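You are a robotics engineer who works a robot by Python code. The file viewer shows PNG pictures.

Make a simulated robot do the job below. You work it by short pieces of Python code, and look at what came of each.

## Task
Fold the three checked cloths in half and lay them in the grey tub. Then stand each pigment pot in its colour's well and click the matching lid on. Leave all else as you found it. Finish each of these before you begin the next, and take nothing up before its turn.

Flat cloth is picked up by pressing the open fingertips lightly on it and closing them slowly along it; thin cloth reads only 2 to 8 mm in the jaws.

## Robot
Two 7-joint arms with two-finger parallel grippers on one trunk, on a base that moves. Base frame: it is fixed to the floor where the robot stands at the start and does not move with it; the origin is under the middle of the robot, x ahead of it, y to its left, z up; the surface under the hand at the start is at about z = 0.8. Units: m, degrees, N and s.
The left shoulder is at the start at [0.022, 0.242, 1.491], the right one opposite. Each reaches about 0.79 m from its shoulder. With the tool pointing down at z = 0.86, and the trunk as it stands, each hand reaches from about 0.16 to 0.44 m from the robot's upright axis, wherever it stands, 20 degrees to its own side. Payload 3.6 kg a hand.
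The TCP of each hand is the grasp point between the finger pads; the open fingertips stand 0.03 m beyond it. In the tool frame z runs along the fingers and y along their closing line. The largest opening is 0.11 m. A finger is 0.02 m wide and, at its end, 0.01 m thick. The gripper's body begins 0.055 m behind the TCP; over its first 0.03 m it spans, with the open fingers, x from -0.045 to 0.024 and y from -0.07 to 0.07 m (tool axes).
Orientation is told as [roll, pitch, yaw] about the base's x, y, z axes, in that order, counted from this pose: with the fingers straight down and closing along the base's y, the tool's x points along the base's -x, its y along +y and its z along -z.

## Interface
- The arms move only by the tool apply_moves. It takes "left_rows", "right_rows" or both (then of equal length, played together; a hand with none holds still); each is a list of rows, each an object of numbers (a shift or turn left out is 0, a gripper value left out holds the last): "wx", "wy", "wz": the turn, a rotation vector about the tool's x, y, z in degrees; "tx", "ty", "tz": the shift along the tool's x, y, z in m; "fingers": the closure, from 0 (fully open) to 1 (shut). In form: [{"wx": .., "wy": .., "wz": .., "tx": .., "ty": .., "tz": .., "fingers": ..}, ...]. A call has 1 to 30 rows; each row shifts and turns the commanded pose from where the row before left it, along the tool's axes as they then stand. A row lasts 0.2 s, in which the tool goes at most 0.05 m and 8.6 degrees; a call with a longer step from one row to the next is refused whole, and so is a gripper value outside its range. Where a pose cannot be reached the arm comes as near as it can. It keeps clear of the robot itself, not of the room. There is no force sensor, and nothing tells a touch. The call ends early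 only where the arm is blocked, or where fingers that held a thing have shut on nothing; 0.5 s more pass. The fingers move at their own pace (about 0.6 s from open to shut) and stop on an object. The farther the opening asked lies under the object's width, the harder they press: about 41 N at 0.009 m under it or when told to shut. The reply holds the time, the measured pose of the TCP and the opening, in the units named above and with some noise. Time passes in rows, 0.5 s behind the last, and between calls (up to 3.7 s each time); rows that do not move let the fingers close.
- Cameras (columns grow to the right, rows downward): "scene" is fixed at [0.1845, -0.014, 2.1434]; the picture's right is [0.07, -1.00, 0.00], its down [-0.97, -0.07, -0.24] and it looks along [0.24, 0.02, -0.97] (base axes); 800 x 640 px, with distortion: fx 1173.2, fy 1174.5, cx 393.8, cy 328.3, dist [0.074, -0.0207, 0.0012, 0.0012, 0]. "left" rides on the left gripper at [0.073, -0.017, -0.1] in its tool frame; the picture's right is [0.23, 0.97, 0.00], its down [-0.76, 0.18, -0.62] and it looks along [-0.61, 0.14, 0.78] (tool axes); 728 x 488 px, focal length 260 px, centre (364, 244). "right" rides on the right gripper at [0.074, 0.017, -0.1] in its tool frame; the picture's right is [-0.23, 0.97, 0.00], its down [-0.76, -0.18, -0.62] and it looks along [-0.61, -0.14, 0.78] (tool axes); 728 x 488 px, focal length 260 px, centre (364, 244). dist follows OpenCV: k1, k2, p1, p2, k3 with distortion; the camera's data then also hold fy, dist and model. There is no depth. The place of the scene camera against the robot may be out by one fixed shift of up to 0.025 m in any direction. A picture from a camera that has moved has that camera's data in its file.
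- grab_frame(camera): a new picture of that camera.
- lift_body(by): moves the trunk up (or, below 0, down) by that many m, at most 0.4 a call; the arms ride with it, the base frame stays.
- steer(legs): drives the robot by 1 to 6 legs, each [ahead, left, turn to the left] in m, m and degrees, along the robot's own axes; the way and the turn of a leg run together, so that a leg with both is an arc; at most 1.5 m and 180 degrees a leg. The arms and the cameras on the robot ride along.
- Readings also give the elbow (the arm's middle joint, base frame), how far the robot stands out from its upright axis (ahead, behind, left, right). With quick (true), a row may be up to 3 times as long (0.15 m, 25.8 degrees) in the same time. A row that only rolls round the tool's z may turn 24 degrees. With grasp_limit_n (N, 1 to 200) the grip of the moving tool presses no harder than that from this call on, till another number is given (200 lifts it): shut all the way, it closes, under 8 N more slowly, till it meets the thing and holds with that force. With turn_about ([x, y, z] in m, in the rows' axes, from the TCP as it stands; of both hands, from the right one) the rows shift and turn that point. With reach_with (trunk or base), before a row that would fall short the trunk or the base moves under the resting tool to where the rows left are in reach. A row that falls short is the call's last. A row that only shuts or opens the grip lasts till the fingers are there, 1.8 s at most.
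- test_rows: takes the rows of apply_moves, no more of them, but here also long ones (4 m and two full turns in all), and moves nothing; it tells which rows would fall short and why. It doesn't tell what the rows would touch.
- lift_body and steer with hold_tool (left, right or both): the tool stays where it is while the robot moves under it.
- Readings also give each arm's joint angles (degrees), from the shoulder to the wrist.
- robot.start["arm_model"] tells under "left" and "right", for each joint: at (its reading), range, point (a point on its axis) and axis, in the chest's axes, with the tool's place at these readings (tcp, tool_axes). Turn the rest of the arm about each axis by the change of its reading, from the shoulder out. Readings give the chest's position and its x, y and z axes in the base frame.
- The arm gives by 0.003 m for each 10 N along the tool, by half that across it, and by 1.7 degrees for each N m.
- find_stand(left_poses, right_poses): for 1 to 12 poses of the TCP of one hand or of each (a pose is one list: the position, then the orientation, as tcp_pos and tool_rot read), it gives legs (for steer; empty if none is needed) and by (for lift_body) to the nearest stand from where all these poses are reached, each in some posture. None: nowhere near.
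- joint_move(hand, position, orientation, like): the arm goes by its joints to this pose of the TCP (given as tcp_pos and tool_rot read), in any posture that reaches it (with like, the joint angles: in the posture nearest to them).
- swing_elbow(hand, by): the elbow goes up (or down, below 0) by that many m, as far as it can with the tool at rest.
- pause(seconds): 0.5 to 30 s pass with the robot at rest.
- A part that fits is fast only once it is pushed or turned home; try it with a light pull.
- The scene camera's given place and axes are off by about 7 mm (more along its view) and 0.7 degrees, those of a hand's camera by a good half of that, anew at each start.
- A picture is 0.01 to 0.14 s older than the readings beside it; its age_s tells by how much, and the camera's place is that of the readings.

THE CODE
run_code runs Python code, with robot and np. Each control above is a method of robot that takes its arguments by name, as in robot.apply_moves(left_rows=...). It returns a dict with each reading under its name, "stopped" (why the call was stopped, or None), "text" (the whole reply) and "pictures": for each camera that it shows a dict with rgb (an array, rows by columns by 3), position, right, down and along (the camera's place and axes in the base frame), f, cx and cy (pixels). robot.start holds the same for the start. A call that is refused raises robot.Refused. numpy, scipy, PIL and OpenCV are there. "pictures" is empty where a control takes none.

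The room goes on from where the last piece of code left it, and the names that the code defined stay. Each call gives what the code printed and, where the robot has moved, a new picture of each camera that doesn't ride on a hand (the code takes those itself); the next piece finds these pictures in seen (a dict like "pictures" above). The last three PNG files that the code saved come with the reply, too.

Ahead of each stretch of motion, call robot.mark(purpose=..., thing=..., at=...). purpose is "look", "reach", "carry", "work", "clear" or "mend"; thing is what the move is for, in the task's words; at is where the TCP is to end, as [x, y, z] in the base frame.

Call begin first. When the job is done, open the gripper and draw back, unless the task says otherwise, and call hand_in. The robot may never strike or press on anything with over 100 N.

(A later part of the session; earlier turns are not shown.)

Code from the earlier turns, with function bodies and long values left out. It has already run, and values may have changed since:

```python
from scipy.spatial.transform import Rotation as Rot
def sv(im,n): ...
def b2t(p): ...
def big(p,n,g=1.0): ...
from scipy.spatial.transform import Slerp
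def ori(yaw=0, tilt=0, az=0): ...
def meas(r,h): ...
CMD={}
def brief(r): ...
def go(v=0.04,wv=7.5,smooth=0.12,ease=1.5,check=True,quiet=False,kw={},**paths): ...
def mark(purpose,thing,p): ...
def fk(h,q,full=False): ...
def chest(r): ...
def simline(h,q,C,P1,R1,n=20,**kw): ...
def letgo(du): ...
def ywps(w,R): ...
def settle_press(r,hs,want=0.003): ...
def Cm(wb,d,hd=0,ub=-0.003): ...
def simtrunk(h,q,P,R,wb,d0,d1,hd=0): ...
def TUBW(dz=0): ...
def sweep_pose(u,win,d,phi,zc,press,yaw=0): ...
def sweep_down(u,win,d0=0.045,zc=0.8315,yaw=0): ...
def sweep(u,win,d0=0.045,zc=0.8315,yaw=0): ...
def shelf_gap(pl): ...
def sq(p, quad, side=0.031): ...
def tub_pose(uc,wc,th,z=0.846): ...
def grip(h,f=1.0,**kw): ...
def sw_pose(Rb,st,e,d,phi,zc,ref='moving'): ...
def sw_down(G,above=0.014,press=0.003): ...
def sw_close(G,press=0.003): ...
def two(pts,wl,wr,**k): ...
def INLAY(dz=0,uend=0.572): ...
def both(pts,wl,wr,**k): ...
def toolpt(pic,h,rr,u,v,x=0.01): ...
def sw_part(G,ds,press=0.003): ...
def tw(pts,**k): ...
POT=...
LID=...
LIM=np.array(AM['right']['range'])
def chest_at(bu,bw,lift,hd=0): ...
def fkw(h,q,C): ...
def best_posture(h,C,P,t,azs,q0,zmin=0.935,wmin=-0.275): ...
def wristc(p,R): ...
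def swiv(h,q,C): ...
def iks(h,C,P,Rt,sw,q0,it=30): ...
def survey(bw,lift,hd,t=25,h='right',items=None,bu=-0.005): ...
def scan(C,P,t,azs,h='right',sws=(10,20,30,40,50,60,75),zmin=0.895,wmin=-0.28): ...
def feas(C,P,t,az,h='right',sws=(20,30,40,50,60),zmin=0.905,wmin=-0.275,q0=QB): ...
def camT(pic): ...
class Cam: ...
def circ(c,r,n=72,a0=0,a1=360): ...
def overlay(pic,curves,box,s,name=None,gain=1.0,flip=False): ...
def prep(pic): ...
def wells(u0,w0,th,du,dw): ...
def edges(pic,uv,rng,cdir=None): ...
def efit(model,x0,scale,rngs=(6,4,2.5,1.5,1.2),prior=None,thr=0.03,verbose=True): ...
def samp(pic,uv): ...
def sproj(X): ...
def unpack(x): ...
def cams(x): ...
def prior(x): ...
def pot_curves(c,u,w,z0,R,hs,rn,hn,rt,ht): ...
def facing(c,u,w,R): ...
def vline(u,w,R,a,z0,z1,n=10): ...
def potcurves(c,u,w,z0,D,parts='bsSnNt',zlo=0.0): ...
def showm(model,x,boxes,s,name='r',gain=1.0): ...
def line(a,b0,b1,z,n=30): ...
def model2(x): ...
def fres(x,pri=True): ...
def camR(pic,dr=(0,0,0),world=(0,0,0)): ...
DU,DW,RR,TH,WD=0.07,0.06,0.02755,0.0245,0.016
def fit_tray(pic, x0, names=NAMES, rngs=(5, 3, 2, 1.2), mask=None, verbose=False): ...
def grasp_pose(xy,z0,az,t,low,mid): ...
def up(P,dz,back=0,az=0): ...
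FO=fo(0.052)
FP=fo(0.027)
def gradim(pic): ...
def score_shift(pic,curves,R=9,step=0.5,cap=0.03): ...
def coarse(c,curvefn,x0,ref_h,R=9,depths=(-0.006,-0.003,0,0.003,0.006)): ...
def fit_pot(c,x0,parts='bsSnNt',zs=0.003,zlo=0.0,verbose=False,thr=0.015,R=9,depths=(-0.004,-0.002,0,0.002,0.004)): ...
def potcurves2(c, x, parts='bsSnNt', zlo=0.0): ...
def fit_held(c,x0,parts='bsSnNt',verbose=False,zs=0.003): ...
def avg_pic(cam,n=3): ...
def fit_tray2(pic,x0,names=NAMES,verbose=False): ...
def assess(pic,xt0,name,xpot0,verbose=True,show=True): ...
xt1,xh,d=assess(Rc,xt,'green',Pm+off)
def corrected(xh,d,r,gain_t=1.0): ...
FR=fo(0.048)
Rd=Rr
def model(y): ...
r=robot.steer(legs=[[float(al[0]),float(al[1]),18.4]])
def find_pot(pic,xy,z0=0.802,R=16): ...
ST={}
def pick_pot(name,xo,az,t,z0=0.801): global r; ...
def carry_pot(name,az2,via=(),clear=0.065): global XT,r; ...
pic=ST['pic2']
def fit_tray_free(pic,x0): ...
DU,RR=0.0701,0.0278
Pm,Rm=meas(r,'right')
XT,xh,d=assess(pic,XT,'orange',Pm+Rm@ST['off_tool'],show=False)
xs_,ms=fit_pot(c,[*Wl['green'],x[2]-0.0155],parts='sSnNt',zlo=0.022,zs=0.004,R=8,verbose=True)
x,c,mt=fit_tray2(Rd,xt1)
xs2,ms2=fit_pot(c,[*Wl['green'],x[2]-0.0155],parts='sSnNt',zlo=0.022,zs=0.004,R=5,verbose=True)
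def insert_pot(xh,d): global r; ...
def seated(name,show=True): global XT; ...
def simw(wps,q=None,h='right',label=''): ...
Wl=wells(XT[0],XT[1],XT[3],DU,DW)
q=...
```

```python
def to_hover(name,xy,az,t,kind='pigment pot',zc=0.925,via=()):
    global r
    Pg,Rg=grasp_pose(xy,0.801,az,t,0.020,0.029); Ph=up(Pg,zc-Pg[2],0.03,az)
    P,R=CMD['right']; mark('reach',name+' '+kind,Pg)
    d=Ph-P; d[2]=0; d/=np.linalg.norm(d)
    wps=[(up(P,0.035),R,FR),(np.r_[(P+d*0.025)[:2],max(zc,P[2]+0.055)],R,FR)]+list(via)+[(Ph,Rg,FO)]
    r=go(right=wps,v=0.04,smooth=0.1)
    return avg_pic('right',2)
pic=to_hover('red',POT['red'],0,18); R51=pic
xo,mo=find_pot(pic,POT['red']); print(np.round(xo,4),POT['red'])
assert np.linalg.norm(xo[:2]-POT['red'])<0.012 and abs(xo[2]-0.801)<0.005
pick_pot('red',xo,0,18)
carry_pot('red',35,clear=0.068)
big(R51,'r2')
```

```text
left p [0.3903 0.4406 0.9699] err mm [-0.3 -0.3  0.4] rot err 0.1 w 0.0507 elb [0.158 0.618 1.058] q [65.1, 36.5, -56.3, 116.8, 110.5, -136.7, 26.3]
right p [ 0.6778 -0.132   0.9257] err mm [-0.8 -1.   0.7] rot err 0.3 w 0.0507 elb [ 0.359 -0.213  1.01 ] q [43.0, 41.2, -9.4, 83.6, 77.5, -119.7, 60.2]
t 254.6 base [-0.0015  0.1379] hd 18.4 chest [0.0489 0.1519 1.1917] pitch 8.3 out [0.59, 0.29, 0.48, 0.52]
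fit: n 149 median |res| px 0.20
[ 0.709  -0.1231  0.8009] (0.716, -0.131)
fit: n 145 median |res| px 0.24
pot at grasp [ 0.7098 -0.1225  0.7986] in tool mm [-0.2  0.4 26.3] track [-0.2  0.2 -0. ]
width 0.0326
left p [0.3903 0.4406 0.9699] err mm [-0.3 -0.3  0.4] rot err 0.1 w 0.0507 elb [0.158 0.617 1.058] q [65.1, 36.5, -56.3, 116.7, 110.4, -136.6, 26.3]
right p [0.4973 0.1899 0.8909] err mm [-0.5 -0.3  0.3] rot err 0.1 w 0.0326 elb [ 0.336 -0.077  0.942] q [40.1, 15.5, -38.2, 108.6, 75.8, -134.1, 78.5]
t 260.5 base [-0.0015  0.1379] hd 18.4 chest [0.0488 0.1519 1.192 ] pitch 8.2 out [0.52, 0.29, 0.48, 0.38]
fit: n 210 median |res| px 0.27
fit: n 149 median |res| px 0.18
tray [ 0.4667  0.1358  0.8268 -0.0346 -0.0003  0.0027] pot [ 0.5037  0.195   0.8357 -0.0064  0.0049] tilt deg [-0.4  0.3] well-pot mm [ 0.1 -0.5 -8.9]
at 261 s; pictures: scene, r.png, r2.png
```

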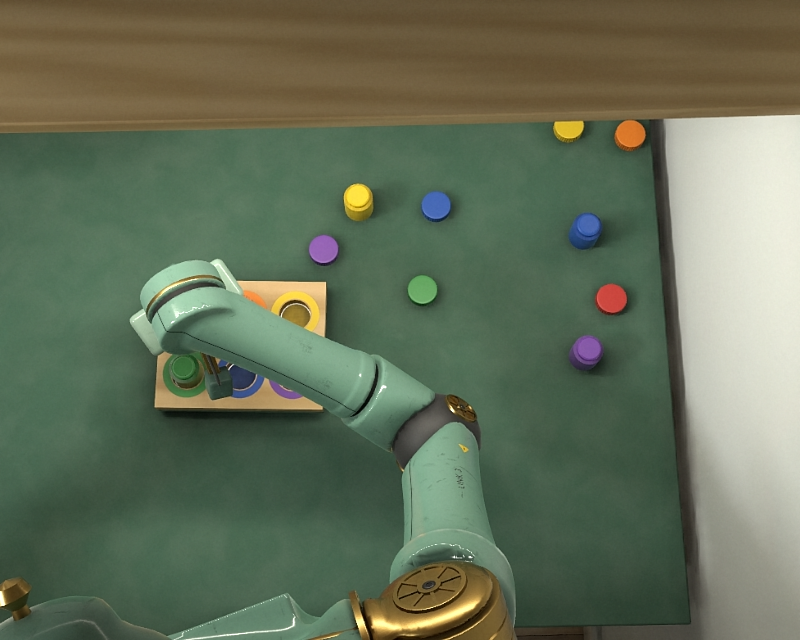

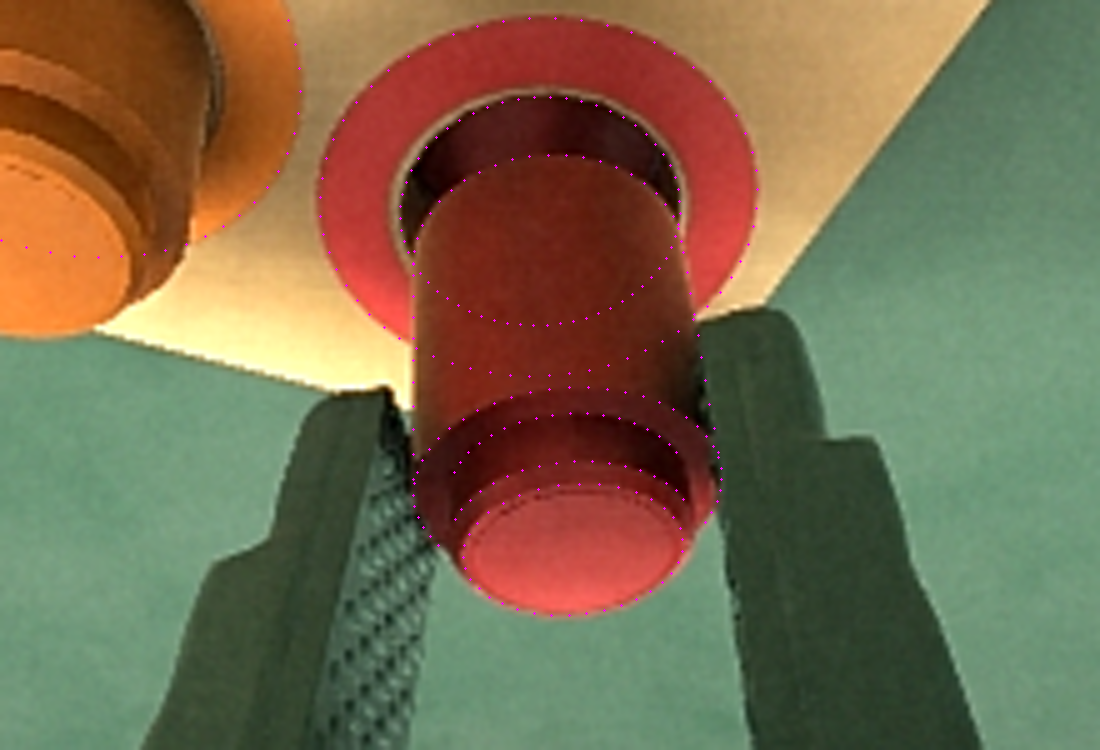

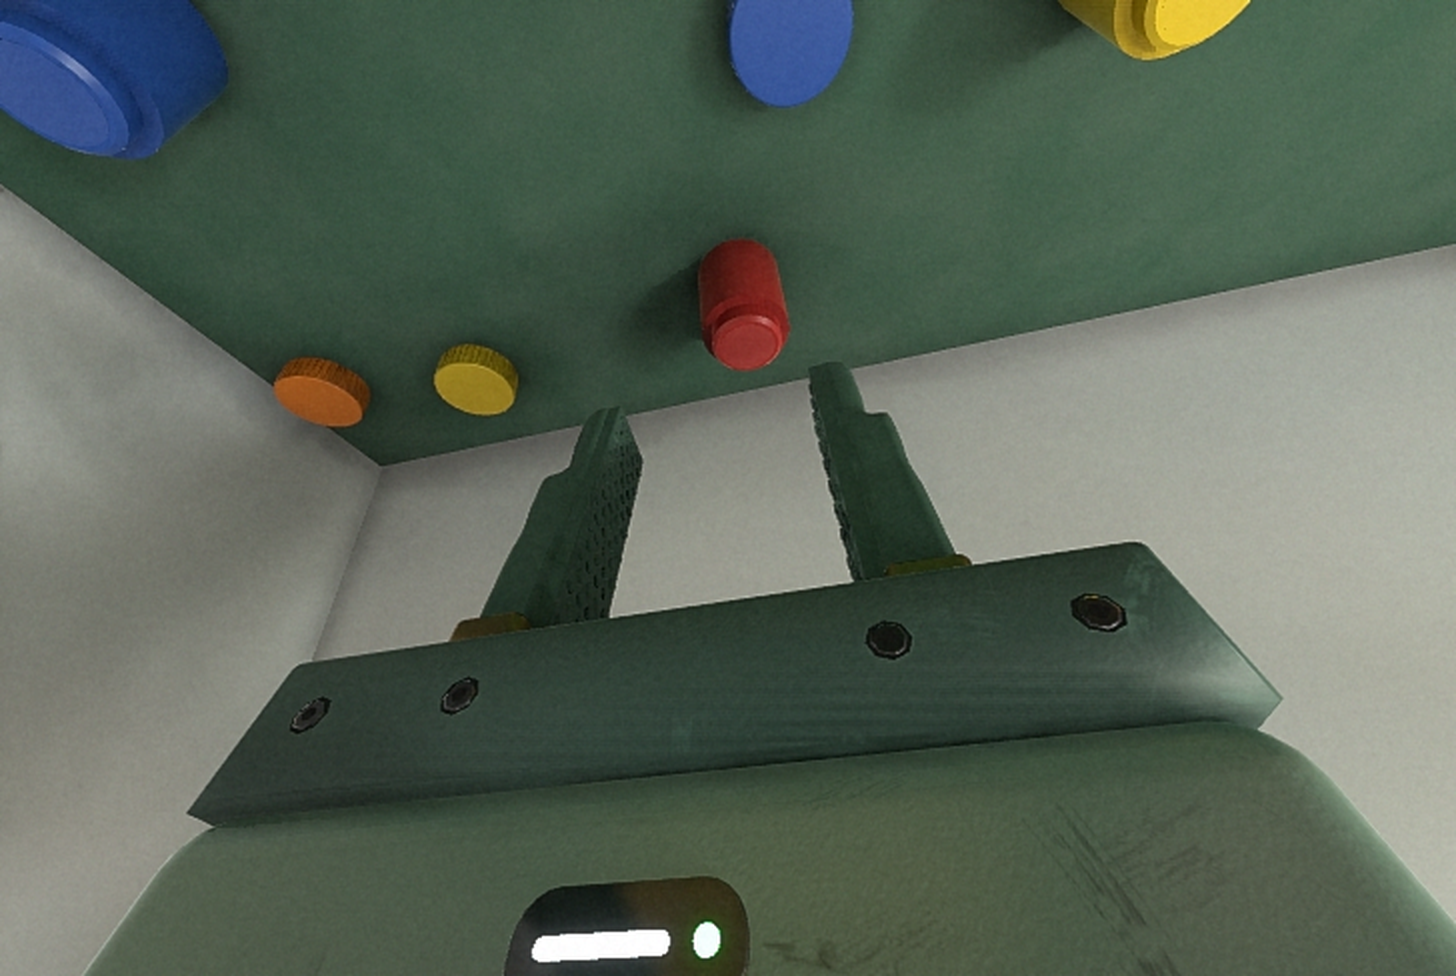

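```python
assert insert_pot(ST['xh'],ST['d'])
_=seated('red',show=False)
POT['yellow']=(0.635,0.001)
pic=to_hover('yellow',POT['yellow'],15,14); R52=pic
xo,mo=find_pot(pic,POT['yellow']); print(np.round(xo,4),POT['yellow'])
assert np.linalg.norm(xo[:2]-POT['yellow'])<0.012 and abs(xo[2]-0.801)<0.005
pick_pot('yellow',xo,15,14)
carry_pot('yellow',20,clear=0.046)
big(R52,'r2')
```

```text
lag at 6 mm [-0.8  0.2  0.2]
lag at floor [-0.2 -0.1  1. ]
red seated: pot-well mm [  0.7   0.3 -14.4] tray [ 0.4671  0.136   0.8272 -0.0344  0.0029 -0.002 ]
left p [0.3903 0.4405 0.9699] err mm [-0.3 -0.4  0.4] rot err 0.1 w 0.0507 elb [0.157 0.618 1.058] q [64.9, 36.5, -56.2, 116.7, 110.3, -136.6, 26.2]
right p [ 0.6005 -0.0085  0.9253] err mm [-0.1 -0.3  0.3] rot err 0.2 w 0.0507 elb [ 0.35  -0.182  0.983] q [40.3, 34.6, -17.2, 102.0, 90.9, -137.2, 76.9]
t 265.5 base [-0.0015  0.1379] hd 18.4 chest [0.049  0.1518 1.1924] pitch 8.2 out [0.56, 0.29, 0.48, 0.49]
fit: n 147 median |res| px 0.14
[ 0.6343 -0.0012  0.8023] (0.635, 0.001)
fit: n 146 median |res| px 0.17
pot at grasp [ 0.6346 -0.0008  0.8001] in tool mm [ 0.3  0.1 24.1] track [ 0.5  0.2 -0. ]
width 0.0326
left p [0.3904 0.4406 0.97  ] err mm [-0.2 -0.3  0.5] rot err 0.1 w 0.0507 elb [0.157 0.618 1.058] q [65.0, 36.5, -56.2, 116.7, 110.3, -136.6, 26.2]
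right p [0.4937 0.0723 0.8884] err mm [-0.4 -0.3 -0.2] rot err 0.2 w 0.0326 elb [ 0.321 -0.172  0.952] q [32.7, 31.6, -30.5, 119.7, 88.5, -139.6, 94.5]
t 270.1 base [-0.0015  0.1379] hd 18.4 chest [0.049  0.1518 1.1924] pitch 8.2 out [0.51, 0.29, 0.48, 0.47]
fit: n 268 median |res| px 0.23
fit: n 147 median |res| px 0.15
tray [ 0.4675  0.1357  0.8267 -0.0343 -0.0011 -0.0036] pot [ 0.4995  0.0744  0.8357 -0.0094 -0.002 ] tilt deg [-0.5 -0.1] well-pot mm [ 0.9  0.1 -9. ]
at 270 s; pictures: scene, r.png, r2.png
```

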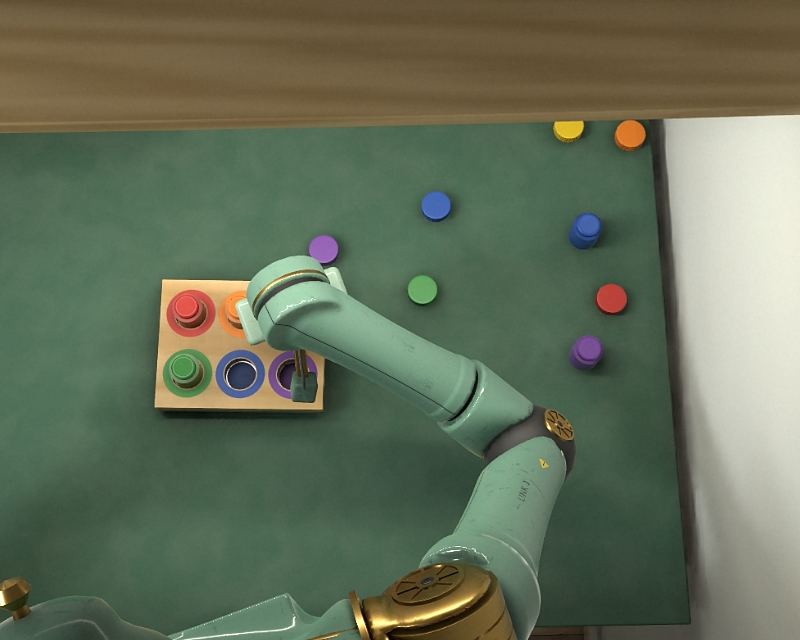

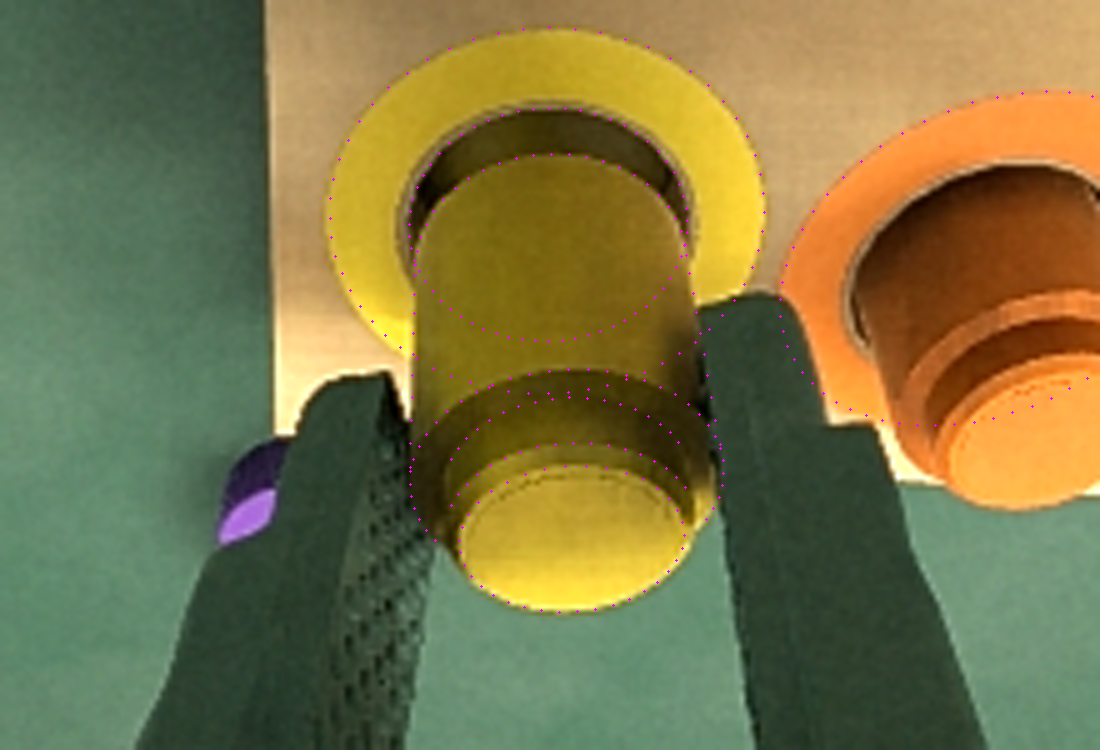

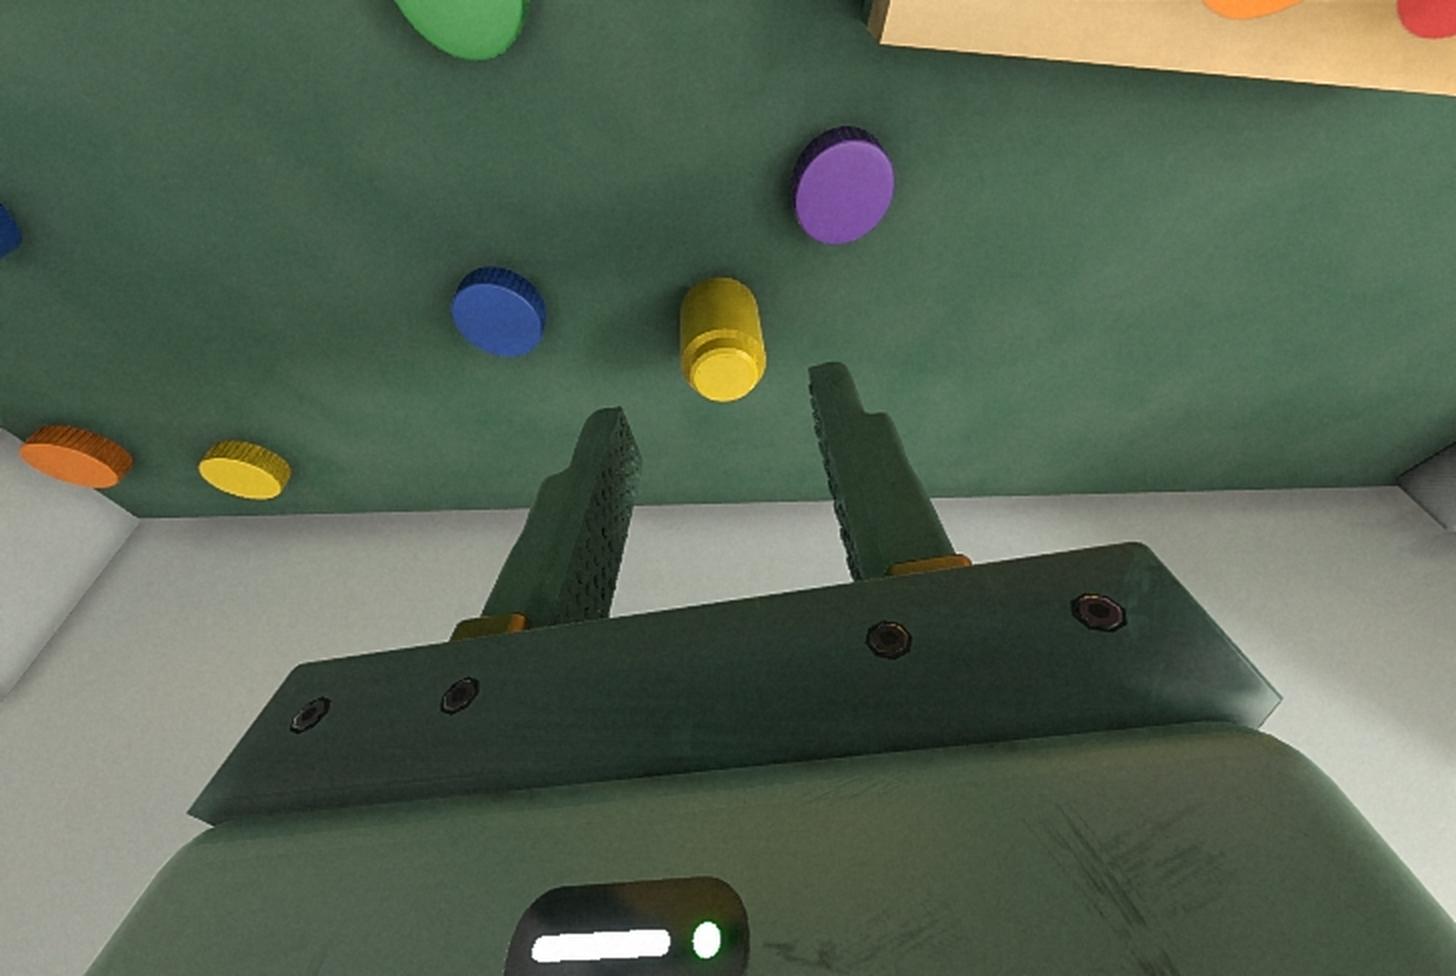

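```python
assert insert_pot(ST['xh'],ST['d'])
_=seated('yellow',show=False)
c=camR(R51)
for p in [(0,186),(150,297),(270,383),(382,465),(500,441),(900,357),(1400,256)]: print(p,np.round(c.hit(np.array(p)/2-0.25,0.801),4))
def lidcurves(c,x,Rl,Hl,parts='tbs'):
    u,w,z0=x[:3]; a,h=facing(c,u,w,Rl); o=[]
    if 't' in parts: o.append(circ((u,w,z0+Hl),Rl,48))
    if 'b' in parts: o.append(circ((u,w,z0),Rl,26,a-h+8,a+h-8))
    return [c.pr(k) for k in o]
c2=camR(R52); g={}
for nm,cc,p in [('purple',c2,(845,190)),('blue',c2,(498,319)),('yellow',c2,(241,475)),('orange',c2,(70,464)),('yellow1',c,(475,388)),('orange1',c,(319,400))]:
    g[nm]=cc.hit(np.array(p)/2,0.813); print(nm,np.round(g[nm],4))
def model(x): return [(R52,uv) for k in range(2) for uv in lidcurves(c2,(x[2*k],x[2*k+1],0.8015),x[4],x[5])]
xl=efit(model,[*g['purple'][:2],*g['blue'][:2],0.0175,0.011],[1e-3]*6,rngs=(2.5,1.5,1.2,1),thr=0.015); print(np.round(xl,4))
showm(model,xl,[(R52,(385,50,460,135)),(R52,(215,120,285,190))],9,gain=1.4)
```

```text
lag at 6 mm [-0.3 -0.1 -0.2]
lag at floor [-0.1  0.1  2.1]
yellow seated: pot-well mm [  0.4   0.7 -13.5] tray [ 0.467   0.1362  0.827  -0.0362  0.0031 -0.0019]
(0, 186) [ 0.6146 -0.3545  0.801 ]
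(150, 297) [ 0.6586 -0.3537  0.801 ]
(270, 383) [ 0.708  -0.3512  0.801 ]
(382, 465) [ 0.7766 -0.3489  0.801 ]
(500, 441) [ 0.7763 -0.2736  0.801 ]
(900, 357) [ 0.7737 -0.0522  0.801 ]
(1400, 256) [0.7736 0.1671 0.801 ]
purple [0.5792 0.0406 0.813 ]
blue [ 0.6312 -0.0917  0.813 ]
yellow [ 0.7264 -0.2516  0.813 ]
orange [ 0.7159 -0.3255  0.813 ]
yellow1 [ 0.7272 -0.2534  0.813 ]
orange1 [ 0.7148 -0.3255  0.813 ]
fit: n 147 median |res| px 0.11
[ 0.5804  0.0402  0.6318 -0.0922  0.017   0.0124]
at 273 s; pictures: scene, r.png
```

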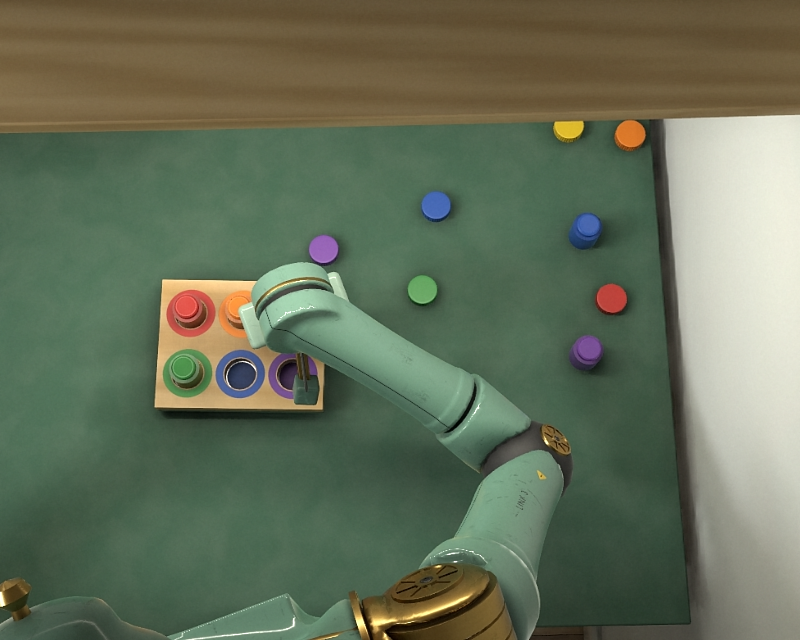

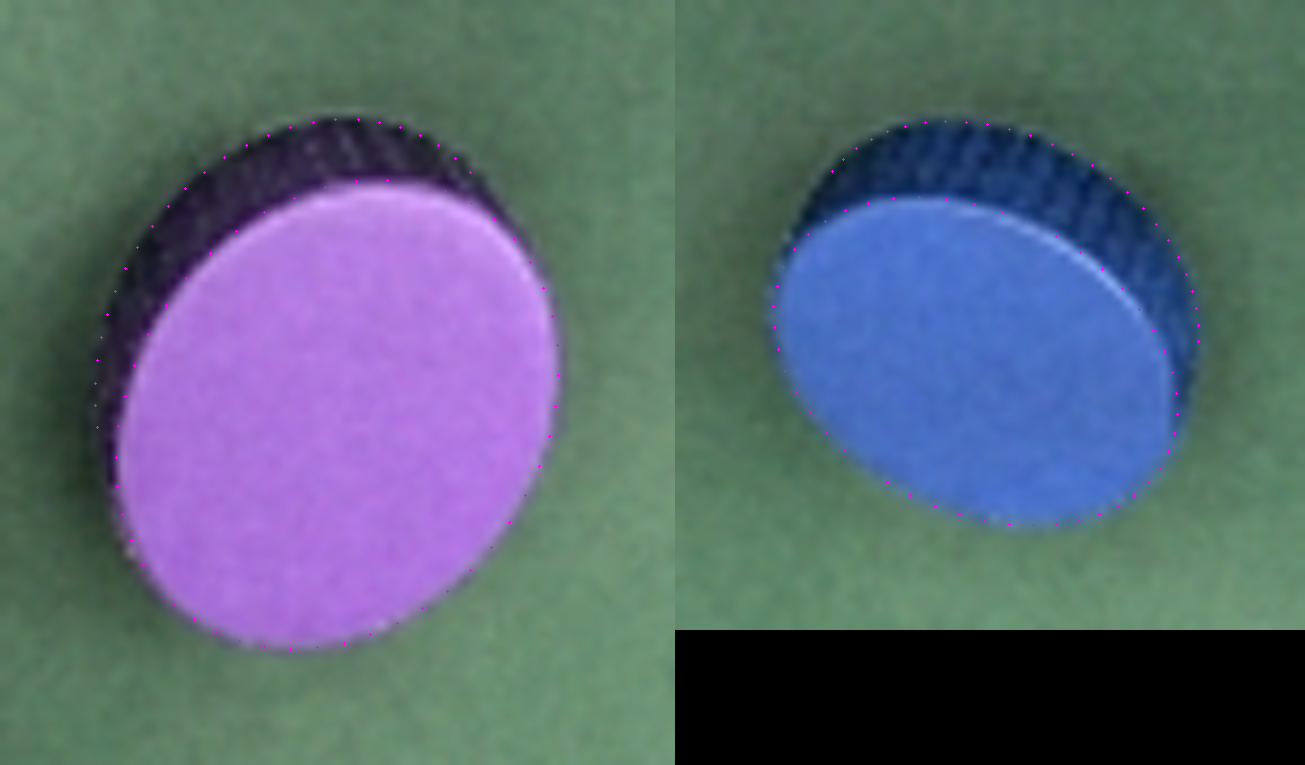

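```python
a=overlay(R51,[],(130,190,250,340),5,gain=1.6); b=overlay(R52,[],(0,220,120,370),5,gain=1.3); sv(np.hstack([a,b]),'r')
q=np.array(r['right_joint angles']); C=chest(r); print(swiv('right',q,C), r['right_elbow'])
Wl=wells(XT[0],XT[1],XT[3],DU,DW)
POT['blue']=(0.592,-0.266); POT['purple']=(0.443,-0.262)
Pm,Rm=meas(r,'right')
for sw0 in (42,32,26):
    q,ok=iks('right',C,Pm,Rm,sw0,np.array(r['right_joint angles'])); print('=== sw0',sw0,np.round(fkw('right',q,C)[2][3],3))
    for nm,t,az,az2 in [('blue',15,-25,40),('purple',12,-30,40)]:
        Pg,Rg=grasp_pose(POT[nm],0.801,az,t,0.02,0.029); Pw,Rw=grasp_pose(Wl[nm],0.813,az2,t,0.02,0.029)
        q=simw([(up(Pg,0.06),Rg),(Pg,Rg)],q,label='to '+nm)
        q=simw([(up(Pg,0.066),Rg),(up(Pw,0.054),Rw),(Pw,Rw),(up(Pw,0.045),Rw)],q,label='  well')
```

```text
39.56925067451955 [0.321, -0.1378, 0.941]
=== sw0 42 [ 0.311 -0.175  0.947]
to blue: min elbow w -0.313 z 0.954; margin 25 (j4); end elbow [ 0.259 -0.296  1.005] q [  11.   52.    7.   92.   77. -107.   74.] sw 56
  well: min elbow w -0.314 z 0.932; margin 13 (j4); end elbow [ 0.338 -0.149  0.957] q [  39.   29.  -43.  128.   95. -143.   95.] sw 43
to purple: min elbow w -0.347 z 0.963; margin 5 (j4); end elbow [ 0.129 -0.32   1.   ] q [ -24.   45.   32.  121.   82. -114.   88.] sw 62
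  well: min elbow w -0.350 z 0.949; margin 5 (j4); end elbow [ 0.329 -0.207  0.977] q [  35.   40.  -38.  133.  100. -138.   90.] sw 51
=== sw0 32 [ 0.29  -0.148  0.924]
to blue: min elbow w -0.276 z 0.928; margin 25 (j6); end elbow [ 0.261 -0.26   0.97 ] q [  14.   42.   16.   92.   71. -117.   70.] sw 41
  well: min elbow w -0.277 z 0.911; margin 12 (j6); end elbow [ 0.319 -0.132  0.937] q [  34.   24.  -37.  128.   98. -152.   96.] sw 36
to purple: min elbow w -0.314 z 0.942; margin 5 (j4); end elbow [ 0.132 -0.269  0.947] q [ -14.   33.   35.  121.   82. -130.   85.] sw 45
  well: min elbow w -0.316 z 0.916; margin 5 (j4); end elbow [ 0.31  -0.187  0.951] q [  30.   34.  -31.  133.  105. -150.   93.] sw 42
=== sw0 26 [ 0.277 -0.13   0.913]
to blue: min elbow w -0.254 z 0.916; margin 20 (j6); end elbow [ 0.264 -0.242  0.957] q [  16.   38.   19.   92.   69. -120.   68.] sw 34
  well: min elbow w -0.254 z 0.900; margin 5 (j6); end elbow [ 0.307 -0.121  0.927] q [  32.   21.  -34.  128.  100. -159.   98.] sw 32
to purple: min elbow w -0.294 z 0.922; margin 5 (j4); end elbow [ 0.14  -0.235  0.922] q [  -8.   26.   38.  121.   81. -138.   83.] sw 34
  well: min elbow w -0.297 z 0.896; margin 5 (j4); end elbow [ 0.299 -0.174  0.938] q [  27.   30.  -28.  133.  108. -158.   97.] sw 37
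at 273 s; pictures: r.png
```

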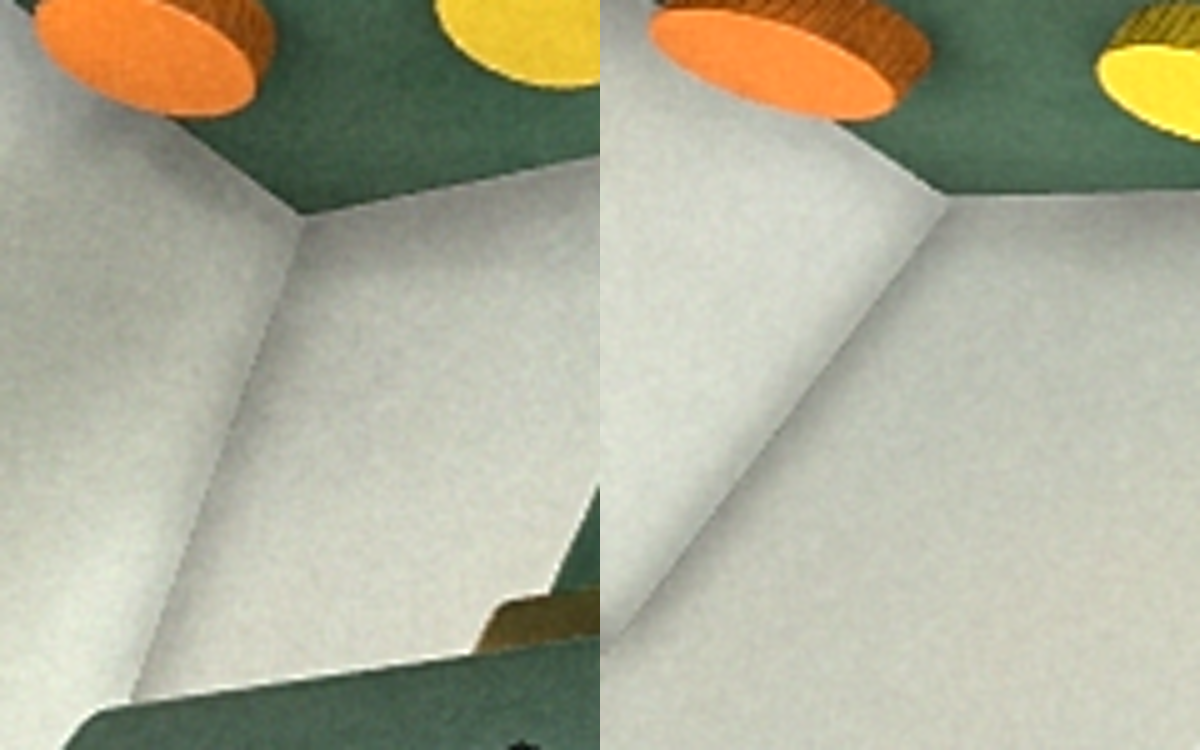

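```python
for sw0 in (39.5,30):
  for az,t in ((30,10),(10,10),(30,3),(60,8)):
    q,ok=iks('right',C,Pm,Rm,sw0,np.array(r['right_joint angles'])); print('=== sw0',sw0,'az',az,'t',t)
    for nm,az2 in [('blue',35),('purple',35)]:
        Pg,Rg=grasp_pose(POT[nm],0.801,az,t,0.02,0.029); Pw,Rw=grasp_pose(Wl[nm],0.813,az2,t,0.02,0.029)
        V=[((0.53,-0.02,0.915),ori((az+az2)/2,t,(az+az2)/2)),((0.53,-0.16,0.915),Rg)] if nm=='purple' else []
        q=simw(V+[(up(Pg,0.06),Rg),(Pg,Rg)],q,label='to '+nm)
        q=simw([(up(Pg,0.04),Rg)]+V[::-1]+[(up(Pw,0.054),Rw),(Pw,Rw),(up(Pw,0.045),Rw)],q,label='  well')
```

```text
=== sw0 39.5 az 30 t 10
to blue: min elbow w -0.303 z 0.948; margin 26 (j4); end elbow [ 0.273 -0.283  0.999] q [  17.   50.   12.   82.   88. -114.   12.] sw 48
  well: min elbow w -0.298 z 0.949; margin 17 (j4); end elbow [ 0.364 -0.147  0.98 ] q [  46.   31.  -50.  124.  103. -143.  105.] sw 49
to purple: min elbow w -0.322 z 0.955; margin 20 (j4); end elbow [ 0.134 -0.278  0.955] q [ -14.   35.   40.  115.   94. -128.   21.] sw 45
  well: min elbow w -0.313 z 0.952; margin 12 (j4); end elbow [ 0.338 -0.203  0.983] q [  38.   40.  -41.  131.  103. -141.   98.] sw 52
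=== sw0 39.5 az 10 t 10
to blue: min elbow w -0.304 z 0.948; margin 26 (j4); end elbow [ 0.269 -0.285  0.998] q [  15.   50.   11.   85.   85. -113.   34.] sw 49
  well: min elbow w -0.298 z 0.944; margin 17 (j4); end elbow [ 0.361 -0.145  0.977] q [  45.   30.  -48.  124.  104. -145.  105.] sw 48
to purple: min elbow w -0.325 z 0.956; margin 20 (j4); end elbow [ 0.13  -0.28   0.956] q [ -16.   35.   39.  117.   90. -126.   41.] sw 47
  well: min elbow w -0.316 z 0.946; margin 12 (j4); end elbow [ 0.335 -0.2    0.978] q [  37.   39.  -40.  131.  104. -143.   99.] sw 51
=== sw0 39.5 az 30 t 3
to blue: min elbow w -0.294 z 0.949; margin 27 (j4); end elbow [ 0.295 -0.275  1.007] q [  23.   50.    5.   77.   90. -121.   17.] sw 48
  well: min elbow w -0.292 z 0.965; margin 20 (j6); end elbow [ 0.384 -0.139  1.001] q [  52.   31.  -54.  119.  112. -144.  108.] sw 54
to purple: min elbow w -0.332 z 0.967; margin 20 (j6); end elbow [ 0.155 -0.291  0.967] q [ -13.   40.   34.  113.   98. -135.   30.] sw 49
  well: min elbow w -0.323 z 0.968; margin 18 (j4); end elbow [ 0.361 -0.196  1.003] q [  45.   41.  -47.  126.  113. -143.  103.] sw 56
=== sw0 39.5 az 60 t 8
to blue: min elbow w -0.296 z 0.949; margin 26 (j4); end elbow [ 0.291 -0.276  1.004] q [  22.   50.   10.   76.   92. -120.  -17.] sw 46
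  well: min elbow w -0.295 z 0.960; margin 19 (j4); end elbow [ 0.374 -0.147  0.992] q [  49.   32.  -52.  123.  105. -141.  105.] sw 52
to purple: min elbow w -0.324 z 0.958; margin 21 (j4); end elbow [ 0.151 -0.282  0.958] q [ -12.   37.   39.  111.  102. -135.   -4.] sw 45
  well: min elbow w -0.314 z 0.964; margin 14 (j4); end elbow [ 0.349 -0.205  0.995] q [  42.   42.  -45.  130.  105. -139.   99.] sw 55
=== sw0 30 az 30 t 10
to blue: min elbow w -0.274 z 0.926; margin 25 (j6); end elbow [ 0.28  -0.252  0.973] q [  20.   42.   20.   82.   83. -124.   11.] sw 34
  well: min elbow w -0.265 z 0.934; margin 15 (j6); end elbow [ 0.354 -0.14   0.969] q [  43.   29.  -46.  124.  105. -149.  107.] sw 46
to purple: min elbow w -0.296 z 0.923; margin 16 (j6); end elbow [ 0.15  -0.235  0.923] q [  -6.   27.   44.  115.   96. -143.   23.] sw 32
  well: min elbow w -0.282 z 0.933; margin 12 (j4); end elbow [ 0.328 -0.193  0.968] q [  35.   37.  -37.  131.  106. -147.  100.] sw 47
=== sw0 30 az 10 t 10
to blue: min elbow w -0.273 z 0.925; margin 24 (j6); end elbow [ 0.275 -0.253  0.971] q [  19.   41.   19.   85.   80. -122.   32.] sw 36
  well: min elbow w -0.264 z 0.929; margin 13 (j6); end elbow [ 0.351 -0.137  0.965] q [  42.   28.  -45.  124.  106. -151.  107.] sw 44
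to purple: min elbow w -0.296 z 0.922; margin 14 (j6); end elbow [ 0.145 -0.233  0.922] q [  -7.   26.   42.  117.   91. -140.   41.] sw 32
  well: min elbow w -0.282 z 0.925; margin 12 (j4); end elbow [ 0.324 -0.189  0.963] q [  34.   36.  -35.  131.  107. -150.  101.] sw 46
=== sw0 30 az 30 t 3
to blue: min elbow w -0.268 z 0.926; margin 22 (j6); end elbow [ 0.3   -0.246  0.982] q [  25.   42.   15.   77.   84. -131.   16.] sw 35
  well: min elbow w -0.266 z 0.953; margin 15 (j6); end elbow [ 0.377 -0.134  0.992] q [  50.   29.  -52.  119.  114. -149.  110.] sw 51
to purple: min elbow w -0.311 z 0.934; margin 13 (j6); end elbow [ 0.165 -0.25   0.934] q [  -5.   31.   38.  113.  101. -151.   33.] sw 36
  well: min elbow w -0.298 z 0.951; margin 13 (j6); end elbow [ 0.355 -0.19   0.992] q [  43.   39.  -44.  126.  115. -148.  105.] sw 53
=== sw0 30 az 60 t 8
to blue: min elbow w -0.269 z 0.927; margin 24 (j6); end elbow [ 0.298 -0.246  0.981] q [  25.   42.   19.   76.   87. -130.  -17.] sw 32
  well: min elbow w -0.266 z 0.947; margin 18 (j6); end elbow [ 0.366 -0.142  0.982] q [  47.   30.  -49.  123.  107. -146.  107.] sw 49
to purple: min elbow w -0.304 z 0.929; margin 13 (j6); end elbow [ 0.165 -0.243  0.929] q [  -4.   29.   42.  111.  105. -151.    0.] sw 32
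  well: min elbow w -0.288 z 0.945; margin 13 (j6); end elbow [ 0.341 -0.198  0.983] q [  39.   39.  -41.  130.  107. -144.  101.] sw 51
at 273 s; pictures: none, as the robot has not moved
```

```python
mark('reach','blue pigment pot',(*POT['blue'],0.853))
r=robot.swing_elbow(hand='right',by=-0.033); brief(r); print(r['stopped'])
q=np.array(r['right_joint angles']); print(swiv('right',q,chest(r)))
for nm,az,t,az2 in [('blue',10,14,35),('purple',10,14,35)]:
    Pg,Rg=grasp_pose(POT[nm],0.801,az,t,0.02,0.029); Pw,Rw=grasp_pose(Wl[nm],0.813,az2,t,0.02,0.029)
    V=[((0.55,-0.02,0.905),ori((az+az2)/2,t,(az+az2)/2)),((0.55,-0.16,0.905),Rg)]
    q=simw(V+[(up(Pg,0.05),Rg),(Pg,Rg)],q,label='to '+nm)
    q=simw([(up(Pg,0.03),Rg)]+V[::-1]+[(up(Pw,0.054),Rw),(Pw,Rw),(up(Pw,0.045),Rw)],q,label='  well')
```

```text
left p [0.39   0.4407 0.9699] err mm [-0.6 -0.1  0.4] rot err 0.1 w 0.0507 elb [0.157 0.618 1.058] q [64.8, 36.5, -56.2, 116.6, 110.1, -136.5, 26.1]
right p [0.4953 0.0729 0.8642] err mm [ 0.2  0.2 -0.2] rot err 0.3 w 0.0476 elb [ 0.274 -0.125  0.911] q [23.8, 18.9, -18.6, 117.1, 77.8, -144.5, 82.5]
t 273.8 base [-0.0015  0.1379] hd 18.4 chest [0.0484 0.1518 1.1932] pitch 8.2 out [0.51, 0.29, 0.48, 0.4]
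None
24.518073382321035
to blue: min elbow w -0.244 z 0.918; margin 18 (j6); end elbow [ 0.268 -0.23   0.951] q [  18.   35.   27.   88.   74. -123.   27.] sw 27
  well: min elbow w -0.237 z 0.905; margin 5 (j6); end elbow [ 0.317 -0.124  0.936] q [  34.   23.  -37.  127.  102. -159.  106.] sw 35
to purple: min elbow w -0.246 z 0.896; margin 6 (j6); end elbow [ 0.157 -0.178  0.896] q [   0.   16.   49.  119.   86. -147.   33.] sw 18
  well: min elbow w -0.219 z 0.892; margin 2 (j6); end elbow [ 0.285 -0.166  0.928] q [  25.   28.  -25.  134.  106. -161.  101.] sw 34
at 274 s; pictures: scene
```

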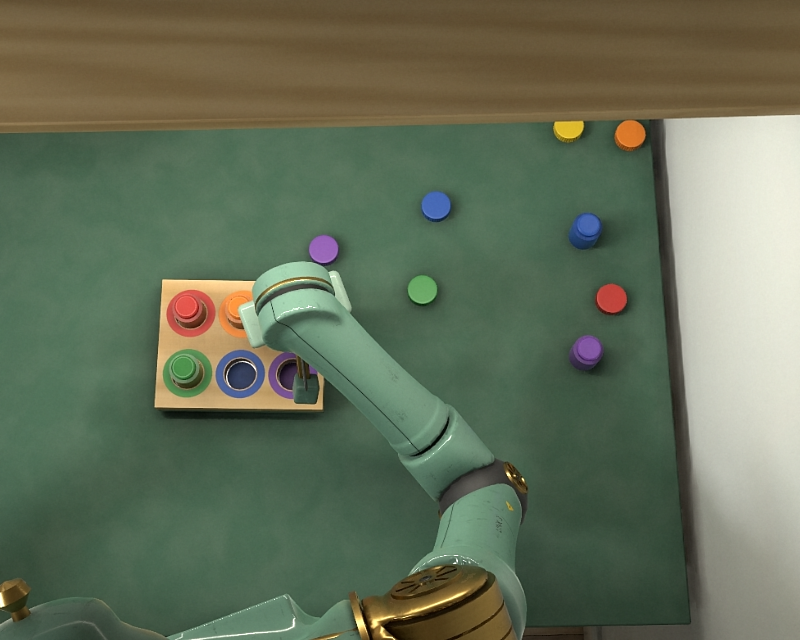

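```python
pic=to_hover('blue',POT['blue'],8,15,zc=0.912,via=[((0.555,-0.05,0.912),ori(12,15,12),FO)]); R53=pic
xo,mo=find_pot(pic,POT['blue']); print(np.round(xo,4),POT['blue'])
big(R53,'r2')
assert np.linalg.norm(xo[:2]-POT['blue'])<0.012 and abs(xo[2]-0.801)<0.005
pick_pot('blue',xo,8,15)
print('elbow',np.round(b2t(np.array(r['right_elbow'])),3))
```

```text
left p [0.3903 0.4405 0.9698] err mm [-0.3 -0.4  0.3] rot err 0.1 w 0.0507 elb [0.157 0.618 1.058] q [65.0, 36.5, -56.2, 116.7, 110.3, -136.6, 26.2]
right p [ 0.5571 -0.2714  0.9119] err mm [ 0.8 -0.4 -0.1] rot err 0.2 w 0.0507 elb [ 0.239 -0.293  0.99 ] q [6.8, 47.9, 27.0, 100.2, 92.2, -125.2, 43.6]
t 276.7 base [-0.0015  0.1379] hd 18.4 chest [0.0489 0.1518 1.1924] pitch 8.2 out [0.51, 0.29, 0.48, 0.62]
fit: n 147 median |res| px 0.20
[ 0.5906 -0.2694  0.8012] (0.592, -0.266)
fit: n 148 median |res| px 0.19
pot at grasp [ 0.5912 -0.2687  0.7993] in tool mm [-0.2  0.8 24.8] track [ 0.2 -0.3 -0.4]
width 0.0326
elbow [ 0.255 -0.262  0.968]
at 279 s; pictures: scene, r2.png
```

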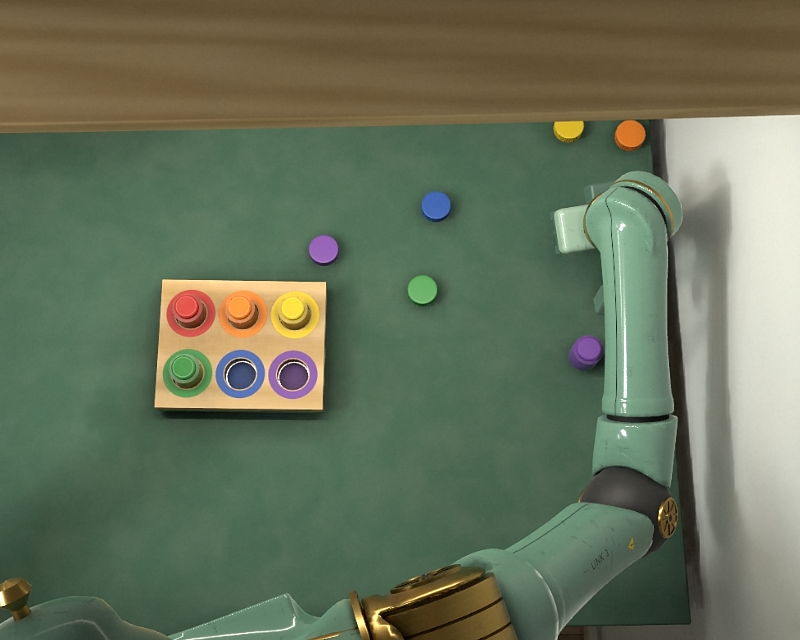

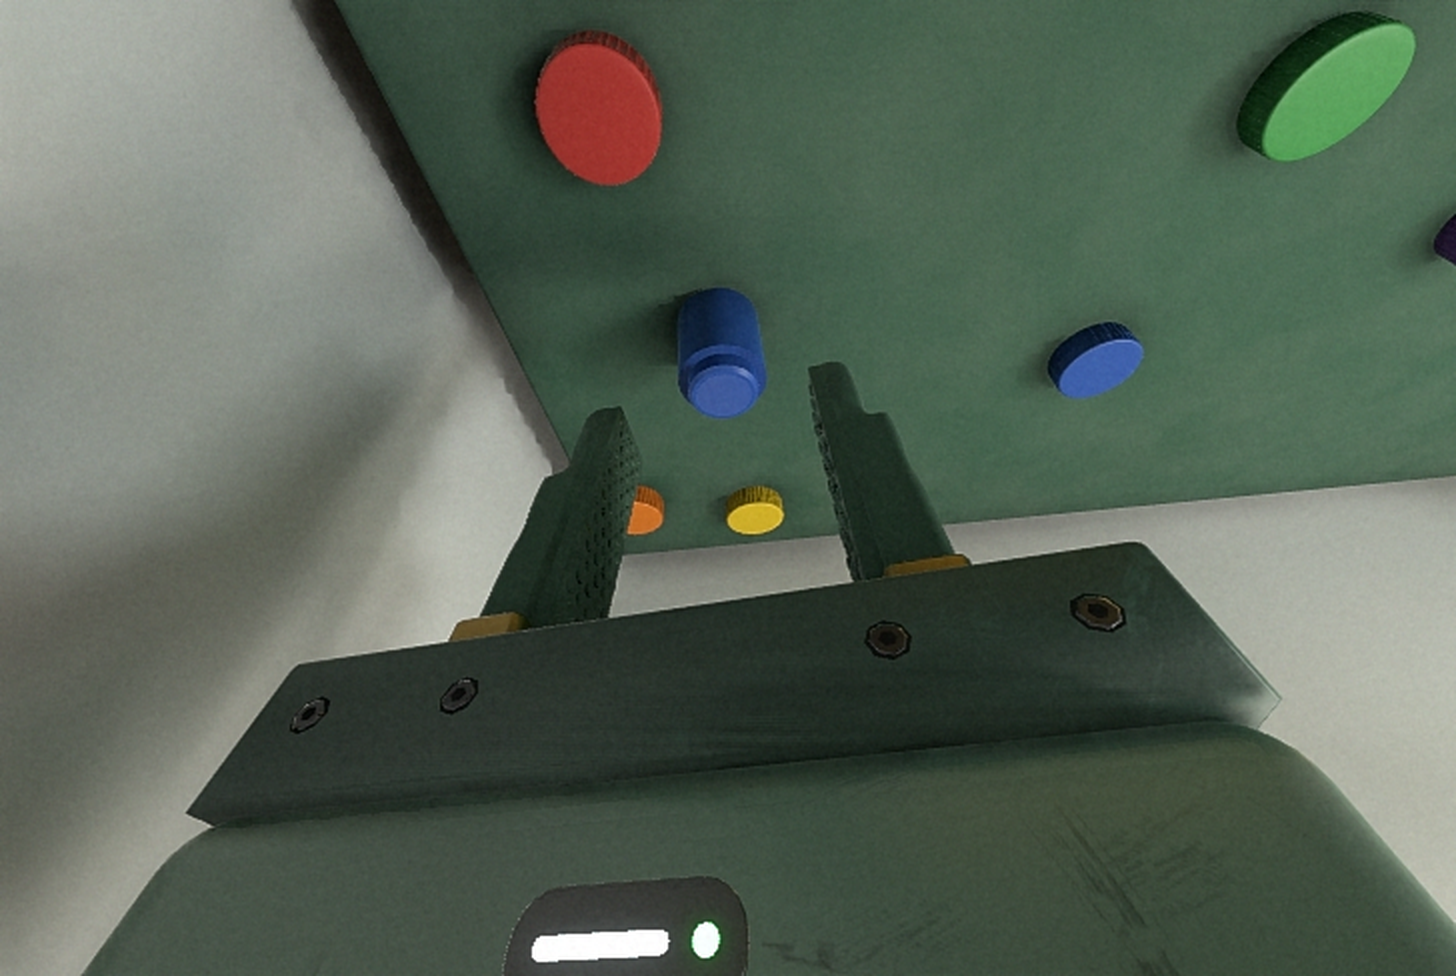

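```python
C=chest(r); Wl=wells(XT[0],XT[1],XT[3],DU,DW)
def simctl(q,wps,wt=np.ones(7),k=0.0,mode='mid',h='right',step=0.01,qn=None,track=False):
    q=np.array(q,float); ew,ez,q6=9,9,0
    for w in wps:
        p0,R0s,_=fkw(h,q,C); ang=np.degrees(Rot.from_matrix(R0s.T@w[1]).magnitude())
        n=max(2,int(max(np.linalg.norm(np.array(w[0])-p0)/step,ang/2))+1); sl=Slerp([0,1],Rot.from_matrix([R0s,w[1]]))
        for s in np.linspace(0,1,n+1)[1:]:
            P=p0+(np.array(w[0])-p0)*s; Rt=sl(s).as_matrix()
            for it in range(2):
                p,R,pts,ax=fk(h,q,True); p=C[0]+C[1]@p; R=C[1]@R; pts=C[0]+pts@C[1].T; ax=ax@C[1].T
                e=np.r_[P-p,Rot.from_matrix(Rt@R.T).as_rotvec()]; J=np.r_[np.cross(ax,p-pts).T,ax.T]
                Wi=1/np.asarray(wt(q) if callable(wt) else wt); Jp=(Wi[:,None]*J.T)@np.linalg.inv((J*Wi)@J.T+1e-8*np.eye(6))
                d=np.degrees(Jp@e)
                if k and it==0:
                    if mode=='mid': g=-(q-LIM.mean(1))/(np.ptp(LIM,axis=1)/2)**2*100**2
                    elif mode=='rest': g=qn-q
                    else: g=np.maximum(0,mode-(q-LIM[:,0]))-np.maximum(0,mode-(LIM[:,1]-q))
                    d=d+k*(np.eye(7)-Jp@J)@g
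                q=q+d
            e=fkw(h,q,C)[2][3]; ew=min(ew,e[1]); ez=min(ez,e[2])
    return (q,ew,ez) if track else q
def gp(xy,z0,az,t): return grasp_pose(xy,z0,az,t,0.02,0.029)
def hov(xy,az,t,zc): P,R=gp(xy,0.801,az,t); return up(P,zc-P[2],0.03,az),R
def leave(P,R,zc,T):
    d=T-P; d[2]=0; d/=np.linalg.norm(d); return [(up(P,0.035),R),(np.r_[(P+d*0.025)[:2],max(zc,P[2]+0.055)],R)]
LOG=[]
qa=[23.8,18.9,-18.6,117.1,77.8,-144.5,82.5]; P,R,_=fkw('right',np.array(qa),C); H=hov((0.592,-0.266),8,15,0.912)
LOG.append((qa,leave(P,R,0.912,H[0])+[((0.555,-0.05,0.912),ori(12,15,12)),H],[6.8,47.9,27.0,100.2,92.2,-125.2,43.6]))
LOG.append(([6.8,47.9,27.0,100.2,92.2,-125.2,43.6],[meas(r,'right')],r['right_joint angles']))
qa=[29.8,25.4,-36.1,118,62.6,-121.1,78.8]; P,R,_=fkw('right',np.array(qa),C); H=hov((0.716,-0.131),0,18,0.925)
LOG.append((qa,leave(P,R,0.925,H[0])+[H],[43.0,41.2,-9.4,83.6,77.5,-119.7,60.2]))
Pg,Rg=gp((0.709,-0.123),0.801,0,18)
LOG.append(([43.0,41.2,-9.4,83.6,77.5,-119.7,60.2],[(Pg,Rg),(up(Pg,0.068),Rg),((0.503,0.18,0.92),ori(35,18,35)),((0.4973,0.19,0.891),ori(35,18,35))],[40.1,15.5,-38.2,108.6,75.8,-134.1,78.5]))
H=hov((0.635,0.001),15,14,0.925)
LOG.append(([40.1,15.5,-38.2,108.6,75.8,-134.1,78.5],[((0.4973,0.19,0.867),ori(35,18,35)),((0.505,0.17,0.925),ori(35,18,35)),H],[40.3,34.6,-17.2,102.0,90.9,-137.2,76.9]))
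Pg,Rg=gp((0.634,-0.001),0.801,15,14)
LOG.append(([40.3,34.6,-17.2,102.0,90.9,-137.2,76.9],[(Pg,Rg),(up(Pg,0.046),Rg),((0.4937,0.0723,0.8884),ori(20,14,20))],[32.7,31.6,-30.5,119.7,88.5,-139.6,94.5]))
print('start',[round(swiv('right',np.array(a),C)) for a,_,b in LOG]); print('true ',[round(swiv('right',np.array(b),C)) for a,_,b in LOG])
def ev(**k): return [round(swiv('right',simctl(a,w,step=0.015,**k),C)) for a,w,b in LOG]
print('minnorm',ev())
for k in (0.01,0.03,0.1): print('mid',k,ev(k=k))
for m in (20,30,40):
    for k in (0.05,0.2): print('lim',m,k,ev(k=k,mode=m))
print('w wrist',ev(wt=np.array([1,1,1,1,3,3,3.])),ev(wt=np.array([3,3,3,1,1,1,1.])))
```

```text
start [24, 44, 36, 40, 32, 39]
true  [44, 38, 40, 32, 39, 41]
minnorm [19, 38, 39, 32, 39, 37]
mid 0.01 [36, 39, 45, 39, 45, 43]
mid 0.03 [60, 42, 53, 49, 55, 51]
mid 0.1 [112, 49, 65, 62, 69, 64]
lim 20 0.05 [25, 38, 39, 32, 39, 37]
lim 20 0.2 [33, 38, 39, 32, 39, 37]
lim 30 0.05 [32, 38, 39, 33, 41, 38]
lim 30 0.2 [44, 38, 39, 35, 44, 40]
lim 40 0.05 [38, 38, 41, 36, 44, 40]
lim 40 0.2 [56, 38, 44, 43, 52, 47]
w wrist [12, 35, 36, 35, 37, 37] [27, 41, 41, 30, 40, 37]
at 279 s; pictures: none, as the robot has not moved
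```

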